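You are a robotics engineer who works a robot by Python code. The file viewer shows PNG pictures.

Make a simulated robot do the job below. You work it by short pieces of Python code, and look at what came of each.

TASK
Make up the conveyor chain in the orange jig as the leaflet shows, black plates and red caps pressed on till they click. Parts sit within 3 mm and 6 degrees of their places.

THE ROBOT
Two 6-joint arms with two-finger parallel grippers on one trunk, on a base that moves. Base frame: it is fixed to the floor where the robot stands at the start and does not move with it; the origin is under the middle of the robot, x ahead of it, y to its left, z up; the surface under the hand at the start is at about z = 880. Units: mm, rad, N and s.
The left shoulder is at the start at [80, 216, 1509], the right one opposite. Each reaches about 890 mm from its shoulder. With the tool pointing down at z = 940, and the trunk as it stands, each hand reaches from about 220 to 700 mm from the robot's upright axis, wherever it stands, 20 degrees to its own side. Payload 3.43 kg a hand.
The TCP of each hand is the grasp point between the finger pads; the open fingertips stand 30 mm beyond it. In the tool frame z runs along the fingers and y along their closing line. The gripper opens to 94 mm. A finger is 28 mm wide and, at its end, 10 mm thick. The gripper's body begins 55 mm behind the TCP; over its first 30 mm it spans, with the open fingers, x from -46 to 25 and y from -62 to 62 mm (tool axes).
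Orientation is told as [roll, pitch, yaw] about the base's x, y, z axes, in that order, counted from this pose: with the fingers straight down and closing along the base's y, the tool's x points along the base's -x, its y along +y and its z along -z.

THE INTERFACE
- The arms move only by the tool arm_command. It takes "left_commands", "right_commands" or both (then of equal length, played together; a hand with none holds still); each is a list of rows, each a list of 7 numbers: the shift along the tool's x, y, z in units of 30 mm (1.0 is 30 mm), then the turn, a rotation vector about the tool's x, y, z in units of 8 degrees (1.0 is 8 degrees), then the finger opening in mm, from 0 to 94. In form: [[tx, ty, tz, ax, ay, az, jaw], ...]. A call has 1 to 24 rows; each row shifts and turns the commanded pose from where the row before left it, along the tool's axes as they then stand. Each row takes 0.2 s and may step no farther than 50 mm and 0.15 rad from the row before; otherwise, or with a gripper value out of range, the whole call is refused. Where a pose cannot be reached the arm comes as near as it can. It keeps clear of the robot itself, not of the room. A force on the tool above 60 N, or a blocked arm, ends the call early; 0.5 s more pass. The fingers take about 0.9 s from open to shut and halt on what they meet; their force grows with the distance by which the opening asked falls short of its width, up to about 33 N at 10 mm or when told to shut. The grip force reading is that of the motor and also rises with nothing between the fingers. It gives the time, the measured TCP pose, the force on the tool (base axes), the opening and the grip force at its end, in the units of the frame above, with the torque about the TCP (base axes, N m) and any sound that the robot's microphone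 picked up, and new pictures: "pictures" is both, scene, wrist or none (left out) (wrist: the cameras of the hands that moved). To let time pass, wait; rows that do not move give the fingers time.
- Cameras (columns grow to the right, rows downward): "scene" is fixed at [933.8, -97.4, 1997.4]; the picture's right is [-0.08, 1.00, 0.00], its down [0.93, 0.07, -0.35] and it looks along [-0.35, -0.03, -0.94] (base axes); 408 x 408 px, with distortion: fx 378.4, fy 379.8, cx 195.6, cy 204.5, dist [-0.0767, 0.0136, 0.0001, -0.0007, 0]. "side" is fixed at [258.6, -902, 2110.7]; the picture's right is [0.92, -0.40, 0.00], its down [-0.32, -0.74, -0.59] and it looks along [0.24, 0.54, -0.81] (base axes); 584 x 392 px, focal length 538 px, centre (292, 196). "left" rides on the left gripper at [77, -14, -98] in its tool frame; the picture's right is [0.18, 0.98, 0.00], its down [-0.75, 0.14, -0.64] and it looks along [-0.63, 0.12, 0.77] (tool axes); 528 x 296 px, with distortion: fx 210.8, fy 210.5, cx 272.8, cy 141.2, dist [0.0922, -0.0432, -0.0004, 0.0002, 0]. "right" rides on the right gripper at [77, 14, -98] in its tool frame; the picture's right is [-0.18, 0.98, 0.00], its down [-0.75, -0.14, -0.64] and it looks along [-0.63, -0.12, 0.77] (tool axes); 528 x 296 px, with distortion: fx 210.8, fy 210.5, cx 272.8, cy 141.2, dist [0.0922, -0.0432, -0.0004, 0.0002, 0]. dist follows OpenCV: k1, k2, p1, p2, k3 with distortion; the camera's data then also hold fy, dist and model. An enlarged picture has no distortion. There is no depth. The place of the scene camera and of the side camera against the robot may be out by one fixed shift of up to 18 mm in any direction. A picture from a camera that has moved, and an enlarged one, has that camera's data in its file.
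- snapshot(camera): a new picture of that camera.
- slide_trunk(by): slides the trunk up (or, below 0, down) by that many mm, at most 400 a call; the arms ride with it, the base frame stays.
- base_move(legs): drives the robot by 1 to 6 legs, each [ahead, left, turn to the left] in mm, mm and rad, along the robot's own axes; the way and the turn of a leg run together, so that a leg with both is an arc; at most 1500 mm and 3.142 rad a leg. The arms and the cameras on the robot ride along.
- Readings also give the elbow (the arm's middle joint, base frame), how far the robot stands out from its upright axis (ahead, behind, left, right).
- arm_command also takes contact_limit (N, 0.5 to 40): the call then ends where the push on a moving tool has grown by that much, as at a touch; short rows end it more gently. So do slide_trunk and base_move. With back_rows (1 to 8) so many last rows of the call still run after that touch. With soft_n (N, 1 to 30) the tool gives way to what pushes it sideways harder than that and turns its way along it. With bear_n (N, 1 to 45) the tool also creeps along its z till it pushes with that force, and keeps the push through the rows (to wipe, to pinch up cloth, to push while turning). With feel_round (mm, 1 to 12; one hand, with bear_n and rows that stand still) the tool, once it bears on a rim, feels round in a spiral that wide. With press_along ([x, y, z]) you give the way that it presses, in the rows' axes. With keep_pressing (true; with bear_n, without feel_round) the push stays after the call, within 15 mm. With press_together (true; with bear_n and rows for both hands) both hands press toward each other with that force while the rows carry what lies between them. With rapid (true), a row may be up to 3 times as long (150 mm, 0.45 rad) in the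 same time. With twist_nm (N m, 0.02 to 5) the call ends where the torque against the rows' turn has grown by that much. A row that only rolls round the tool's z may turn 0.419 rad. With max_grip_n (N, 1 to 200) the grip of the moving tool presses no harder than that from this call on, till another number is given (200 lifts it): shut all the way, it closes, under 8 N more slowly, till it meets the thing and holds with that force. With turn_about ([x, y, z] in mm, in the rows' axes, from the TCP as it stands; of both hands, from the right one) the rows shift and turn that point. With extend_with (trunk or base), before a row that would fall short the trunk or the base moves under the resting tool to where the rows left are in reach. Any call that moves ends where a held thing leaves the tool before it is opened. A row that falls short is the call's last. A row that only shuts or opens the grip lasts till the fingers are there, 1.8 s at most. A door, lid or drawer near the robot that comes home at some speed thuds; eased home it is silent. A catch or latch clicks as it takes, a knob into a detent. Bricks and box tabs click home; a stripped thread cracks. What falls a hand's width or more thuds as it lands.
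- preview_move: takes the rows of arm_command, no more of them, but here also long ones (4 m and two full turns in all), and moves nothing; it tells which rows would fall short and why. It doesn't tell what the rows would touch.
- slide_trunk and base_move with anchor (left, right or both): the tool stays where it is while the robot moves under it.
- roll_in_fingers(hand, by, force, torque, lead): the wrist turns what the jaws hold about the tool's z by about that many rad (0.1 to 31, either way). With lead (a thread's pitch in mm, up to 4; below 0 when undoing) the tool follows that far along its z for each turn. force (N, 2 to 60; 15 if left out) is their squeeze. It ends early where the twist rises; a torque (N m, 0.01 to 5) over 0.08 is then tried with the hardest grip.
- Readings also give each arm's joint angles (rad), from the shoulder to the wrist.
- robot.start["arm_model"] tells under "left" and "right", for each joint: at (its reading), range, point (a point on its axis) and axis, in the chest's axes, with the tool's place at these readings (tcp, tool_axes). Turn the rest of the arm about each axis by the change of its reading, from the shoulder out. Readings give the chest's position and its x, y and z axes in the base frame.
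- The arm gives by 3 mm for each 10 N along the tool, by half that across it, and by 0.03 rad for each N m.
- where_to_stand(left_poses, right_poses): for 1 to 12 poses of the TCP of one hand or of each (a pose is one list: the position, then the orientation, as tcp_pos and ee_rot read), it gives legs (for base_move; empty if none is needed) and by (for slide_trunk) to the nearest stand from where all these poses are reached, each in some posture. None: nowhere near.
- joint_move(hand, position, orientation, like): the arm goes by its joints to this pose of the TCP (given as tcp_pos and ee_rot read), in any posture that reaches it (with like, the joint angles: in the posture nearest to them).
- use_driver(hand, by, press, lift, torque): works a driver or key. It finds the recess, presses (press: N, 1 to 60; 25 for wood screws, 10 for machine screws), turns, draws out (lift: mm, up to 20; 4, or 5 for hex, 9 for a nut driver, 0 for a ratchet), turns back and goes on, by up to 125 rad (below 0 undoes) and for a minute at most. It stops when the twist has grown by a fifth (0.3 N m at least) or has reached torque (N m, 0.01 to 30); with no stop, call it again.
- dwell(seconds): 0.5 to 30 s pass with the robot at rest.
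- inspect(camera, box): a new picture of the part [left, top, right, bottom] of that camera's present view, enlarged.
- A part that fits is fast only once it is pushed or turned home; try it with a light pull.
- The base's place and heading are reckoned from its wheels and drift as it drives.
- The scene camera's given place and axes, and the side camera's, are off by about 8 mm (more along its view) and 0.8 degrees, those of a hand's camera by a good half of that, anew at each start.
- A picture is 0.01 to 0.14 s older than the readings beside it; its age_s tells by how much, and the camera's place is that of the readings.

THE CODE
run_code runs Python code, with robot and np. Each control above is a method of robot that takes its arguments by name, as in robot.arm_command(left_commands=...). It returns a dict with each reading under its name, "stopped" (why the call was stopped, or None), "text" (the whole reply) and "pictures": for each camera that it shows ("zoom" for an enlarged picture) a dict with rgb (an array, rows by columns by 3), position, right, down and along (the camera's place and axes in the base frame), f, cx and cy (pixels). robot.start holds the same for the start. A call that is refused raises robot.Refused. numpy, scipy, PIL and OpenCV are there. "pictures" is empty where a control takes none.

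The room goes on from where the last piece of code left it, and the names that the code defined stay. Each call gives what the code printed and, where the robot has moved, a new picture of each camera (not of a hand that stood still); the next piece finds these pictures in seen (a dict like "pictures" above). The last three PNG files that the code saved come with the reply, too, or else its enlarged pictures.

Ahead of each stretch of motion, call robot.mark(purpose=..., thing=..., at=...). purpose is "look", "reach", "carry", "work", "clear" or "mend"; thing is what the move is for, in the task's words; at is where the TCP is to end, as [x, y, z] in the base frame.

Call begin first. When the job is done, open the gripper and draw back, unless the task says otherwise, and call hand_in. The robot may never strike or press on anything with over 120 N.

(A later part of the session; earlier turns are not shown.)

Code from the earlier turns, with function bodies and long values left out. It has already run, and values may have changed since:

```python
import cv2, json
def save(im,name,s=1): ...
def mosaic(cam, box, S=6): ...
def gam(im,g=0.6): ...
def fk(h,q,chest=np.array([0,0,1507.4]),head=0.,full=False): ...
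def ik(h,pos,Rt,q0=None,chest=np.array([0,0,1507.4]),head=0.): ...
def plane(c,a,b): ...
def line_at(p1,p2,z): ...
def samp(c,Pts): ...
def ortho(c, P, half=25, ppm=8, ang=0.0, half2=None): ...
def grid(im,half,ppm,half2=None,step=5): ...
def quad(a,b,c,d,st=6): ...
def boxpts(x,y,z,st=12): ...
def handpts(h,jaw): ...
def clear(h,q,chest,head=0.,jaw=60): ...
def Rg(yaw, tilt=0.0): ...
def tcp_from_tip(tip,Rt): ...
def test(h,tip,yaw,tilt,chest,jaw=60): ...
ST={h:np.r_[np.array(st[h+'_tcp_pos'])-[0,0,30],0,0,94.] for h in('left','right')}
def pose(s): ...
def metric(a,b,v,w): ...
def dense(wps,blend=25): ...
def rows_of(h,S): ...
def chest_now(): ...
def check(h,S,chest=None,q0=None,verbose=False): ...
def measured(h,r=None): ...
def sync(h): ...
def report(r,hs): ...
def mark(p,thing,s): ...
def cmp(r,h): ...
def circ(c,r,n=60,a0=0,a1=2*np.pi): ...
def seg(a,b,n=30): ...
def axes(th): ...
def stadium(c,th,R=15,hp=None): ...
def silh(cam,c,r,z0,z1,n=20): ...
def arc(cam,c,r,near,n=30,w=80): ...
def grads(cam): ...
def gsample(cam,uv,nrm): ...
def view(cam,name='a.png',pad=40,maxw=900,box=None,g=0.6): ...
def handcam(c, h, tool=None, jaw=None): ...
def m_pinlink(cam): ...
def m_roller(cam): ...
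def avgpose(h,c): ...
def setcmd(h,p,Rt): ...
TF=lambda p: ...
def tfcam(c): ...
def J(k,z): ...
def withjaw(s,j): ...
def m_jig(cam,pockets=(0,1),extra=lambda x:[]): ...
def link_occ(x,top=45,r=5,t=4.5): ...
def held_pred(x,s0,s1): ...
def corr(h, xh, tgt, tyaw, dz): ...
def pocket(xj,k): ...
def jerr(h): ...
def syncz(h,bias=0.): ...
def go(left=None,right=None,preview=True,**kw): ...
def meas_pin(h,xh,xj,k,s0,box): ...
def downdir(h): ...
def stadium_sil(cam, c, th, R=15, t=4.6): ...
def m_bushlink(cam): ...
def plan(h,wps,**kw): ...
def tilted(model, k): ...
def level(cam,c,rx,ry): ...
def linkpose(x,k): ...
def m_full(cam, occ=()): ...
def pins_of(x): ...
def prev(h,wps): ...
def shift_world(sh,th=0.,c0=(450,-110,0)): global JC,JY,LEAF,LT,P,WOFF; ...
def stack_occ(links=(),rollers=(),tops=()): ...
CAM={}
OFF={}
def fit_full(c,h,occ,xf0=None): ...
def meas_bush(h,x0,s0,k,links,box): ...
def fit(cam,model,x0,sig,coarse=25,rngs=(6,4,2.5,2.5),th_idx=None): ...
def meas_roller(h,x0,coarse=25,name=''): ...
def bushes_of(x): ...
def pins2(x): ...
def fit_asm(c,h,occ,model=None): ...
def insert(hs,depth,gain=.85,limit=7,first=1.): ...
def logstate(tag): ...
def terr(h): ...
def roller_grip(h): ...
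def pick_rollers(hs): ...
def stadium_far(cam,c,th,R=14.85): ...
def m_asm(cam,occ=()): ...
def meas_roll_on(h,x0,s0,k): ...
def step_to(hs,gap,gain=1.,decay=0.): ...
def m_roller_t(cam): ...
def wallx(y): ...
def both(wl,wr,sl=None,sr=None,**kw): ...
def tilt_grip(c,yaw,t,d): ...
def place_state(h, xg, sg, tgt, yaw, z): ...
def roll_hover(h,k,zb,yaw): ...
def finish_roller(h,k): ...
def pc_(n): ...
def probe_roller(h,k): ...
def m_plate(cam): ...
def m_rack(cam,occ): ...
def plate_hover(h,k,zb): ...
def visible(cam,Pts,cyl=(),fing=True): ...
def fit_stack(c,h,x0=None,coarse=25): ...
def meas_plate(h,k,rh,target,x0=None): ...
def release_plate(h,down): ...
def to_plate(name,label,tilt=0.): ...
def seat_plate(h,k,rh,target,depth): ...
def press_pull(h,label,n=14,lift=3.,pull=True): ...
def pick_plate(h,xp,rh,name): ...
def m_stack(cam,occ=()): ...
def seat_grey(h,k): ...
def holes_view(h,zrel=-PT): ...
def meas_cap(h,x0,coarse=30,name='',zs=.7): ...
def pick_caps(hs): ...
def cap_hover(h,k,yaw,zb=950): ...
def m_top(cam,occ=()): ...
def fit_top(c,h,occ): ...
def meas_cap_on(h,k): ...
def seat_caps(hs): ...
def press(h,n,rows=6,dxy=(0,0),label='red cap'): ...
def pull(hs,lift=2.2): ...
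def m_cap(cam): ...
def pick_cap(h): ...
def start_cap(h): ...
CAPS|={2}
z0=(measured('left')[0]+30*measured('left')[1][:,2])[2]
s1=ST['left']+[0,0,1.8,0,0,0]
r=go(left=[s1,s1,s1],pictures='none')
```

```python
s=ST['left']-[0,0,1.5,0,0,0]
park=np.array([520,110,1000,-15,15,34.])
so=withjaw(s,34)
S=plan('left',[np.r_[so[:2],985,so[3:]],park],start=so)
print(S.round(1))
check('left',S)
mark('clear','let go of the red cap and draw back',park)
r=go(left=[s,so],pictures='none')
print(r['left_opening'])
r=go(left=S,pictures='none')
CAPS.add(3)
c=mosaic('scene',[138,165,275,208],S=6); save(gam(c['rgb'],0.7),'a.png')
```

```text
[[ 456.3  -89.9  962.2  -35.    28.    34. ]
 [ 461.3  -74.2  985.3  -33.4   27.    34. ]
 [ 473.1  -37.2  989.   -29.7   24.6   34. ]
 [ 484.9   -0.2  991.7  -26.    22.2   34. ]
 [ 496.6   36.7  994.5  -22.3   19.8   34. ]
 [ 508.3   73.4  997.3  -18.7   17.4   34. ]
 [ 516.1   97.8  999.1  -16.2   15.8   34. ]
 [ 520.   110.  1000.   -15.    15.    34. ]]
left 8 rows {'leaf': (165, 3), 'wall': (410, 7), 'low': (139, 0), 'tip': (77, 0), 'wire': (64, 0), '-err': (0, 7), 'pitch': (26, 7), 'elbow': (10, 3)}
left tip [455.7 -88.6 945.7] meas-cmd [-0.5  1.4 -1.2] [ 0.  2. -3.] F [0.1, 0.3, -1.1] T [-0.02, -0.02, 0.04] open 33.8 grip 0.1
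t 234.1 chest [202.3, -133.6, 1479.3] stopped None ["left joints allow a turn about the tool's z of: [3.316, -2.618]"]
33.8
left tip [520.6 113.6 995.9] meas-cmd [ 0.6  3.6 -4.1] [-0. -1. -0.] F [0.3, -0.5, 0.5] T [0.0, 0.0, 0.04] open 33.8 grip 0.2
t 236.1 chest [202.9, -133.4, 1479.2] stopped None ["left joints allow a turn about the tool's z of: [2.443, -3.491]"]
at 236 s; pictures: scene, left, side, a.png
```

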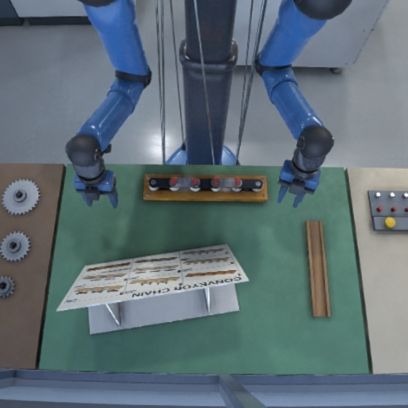

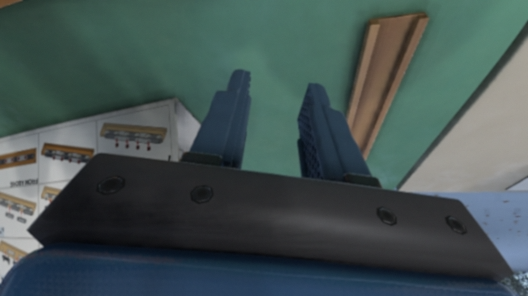

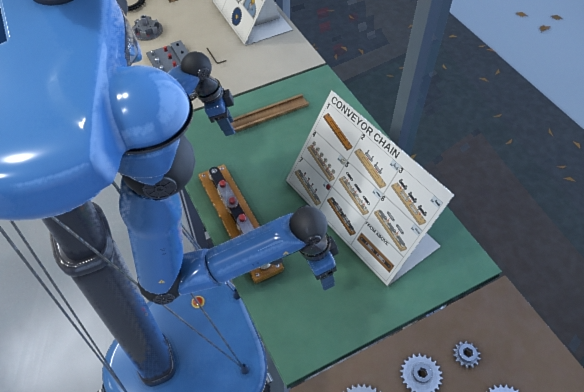

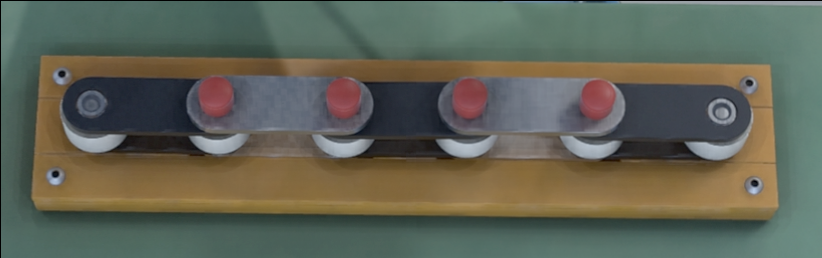

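```python
c=mosaic('side',[185,155,295,290],S=6); save(gam(c['rgb'],0.7),'a.png')
c=mosaic('side',[280,85,460,290],S=6); save(gam(c['rgb'],0.9),'b.png')
c=mosaic('scene',[138,165,275,208],S=6); save(gam(c['rgb'],0.7),'c.png',s=1.6)
```

```text
at 236 s; pictures: a.png, b.png, c.png
```

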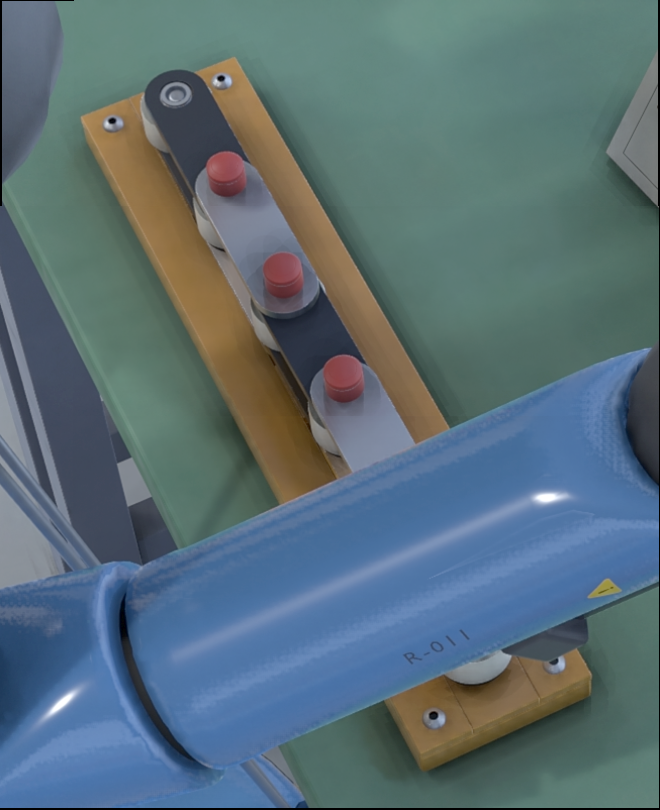

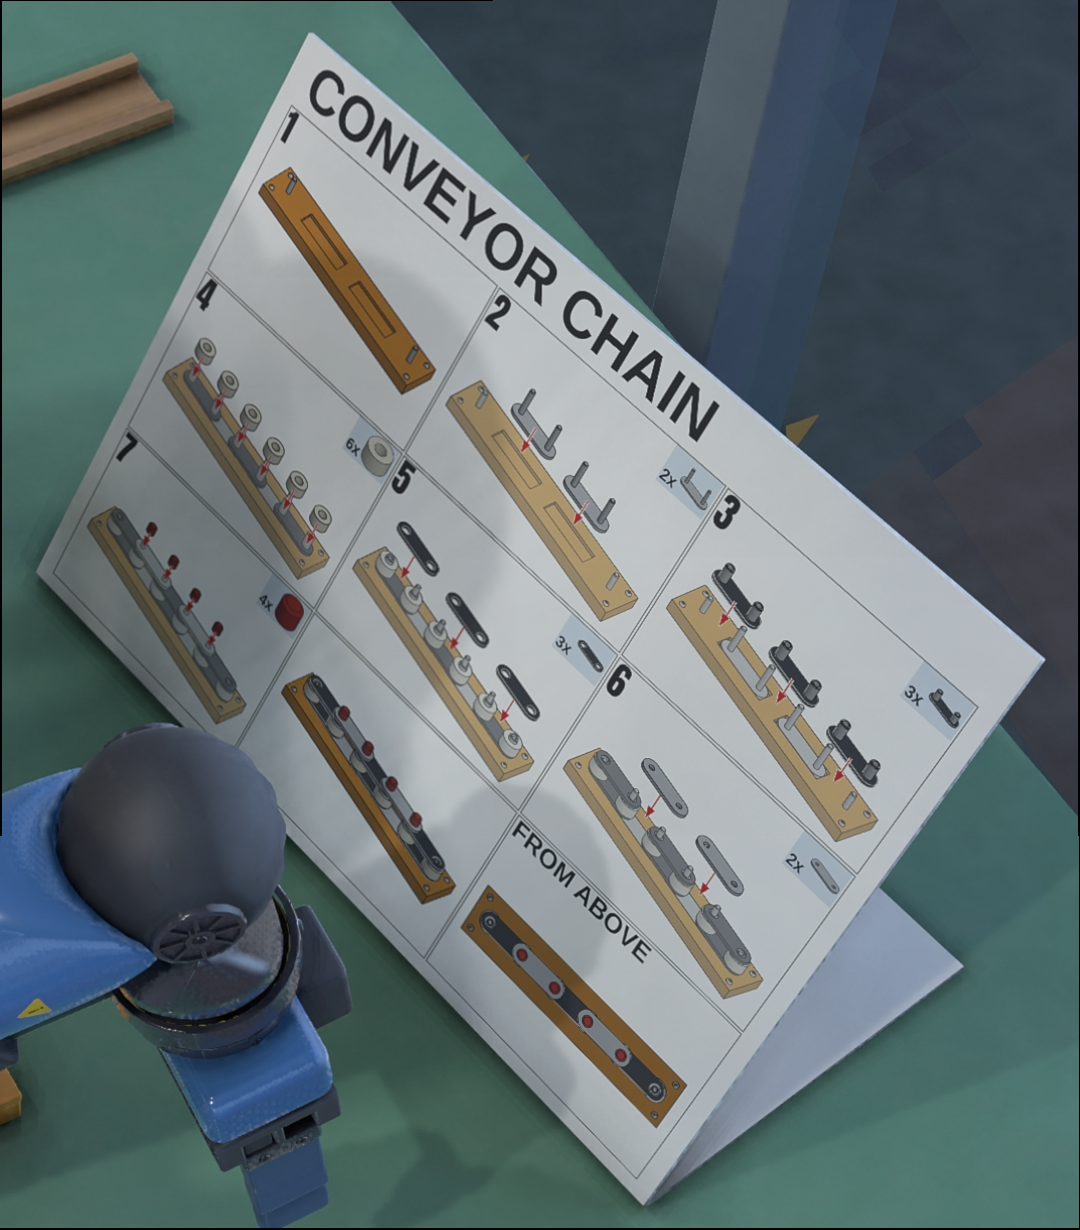

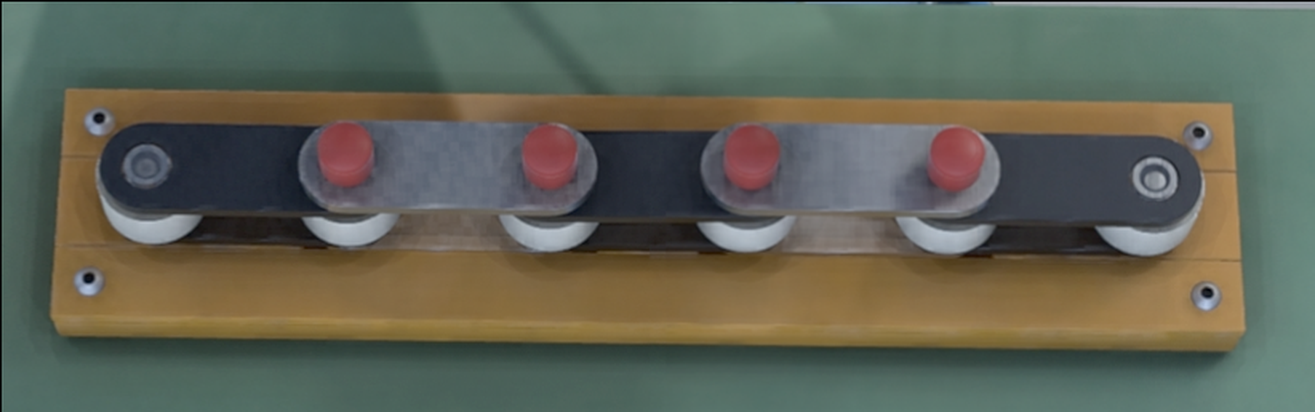

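```python
c=mosaic('scene',[138,165,275,208],S=6); im=c['rgb'].astype(float)
m=((im[...,0]>1.9*im[...,1])&(im[...,0]>1.7*im[...,2])&(im[...,0]>70)&(im[...,1]<1.25*im[...,2]+5)).astype(np.uint8)
m=cv2.morphologyEx(m,cv2.MORPH_OPEN,np.ones((5,5),np.uint8))
n,lab,st,cen=cv2.connectedComponentsWithStats(m)
P=np.array(sorted([(*cen[i],*st[i,2:5]) for i in range(1,n) if st[i,4]>300]))
print(P.round(1))
if len(P)==4:
    d=np.linalg.norm(np.diff(P[:,:2],axis=0),axis=1); sc=d.mean()/63.3
    print('spacing mm',(d/sc).round(2))
    k=np.polyfit(P[:,0],P[:,1],1); print('off the line mm',((P[:,1]-np.polyval(k,P[:,0]))/sc).round(2))
a=robot.start['pictures']['scene']['rgb']; b=robot.snapshot(camera='scene')['pictures']['scene']['rgb']
save(np.hstack([a,b]),'a.png',s=1.8)
```

```text
[[ 215.4   95.8   32.    40.  1036. ]
 [ 343.1   97.5   33.    39.  1028. ]
 [ 469.2   97.5   33.    39.  1031. ]
 [ 596.8   98.9   33.    39.   989. ]]
spacing mm [63.6  62.77 63.53]
off the line mm [-0.13  0.28 -0.18  0.02]
at 236 s; pictures: a.png
```

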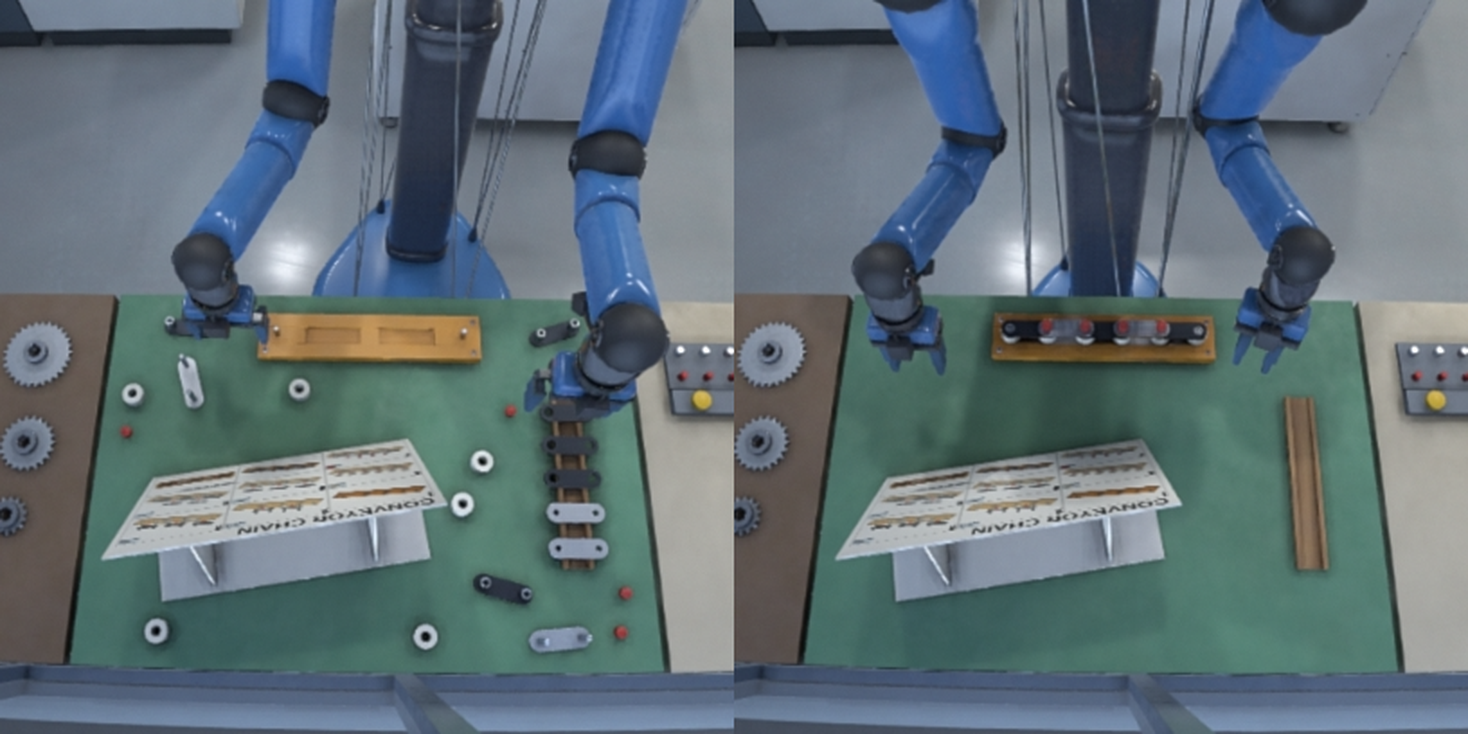

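Request:
hand_in()

```text
Handed in.
```

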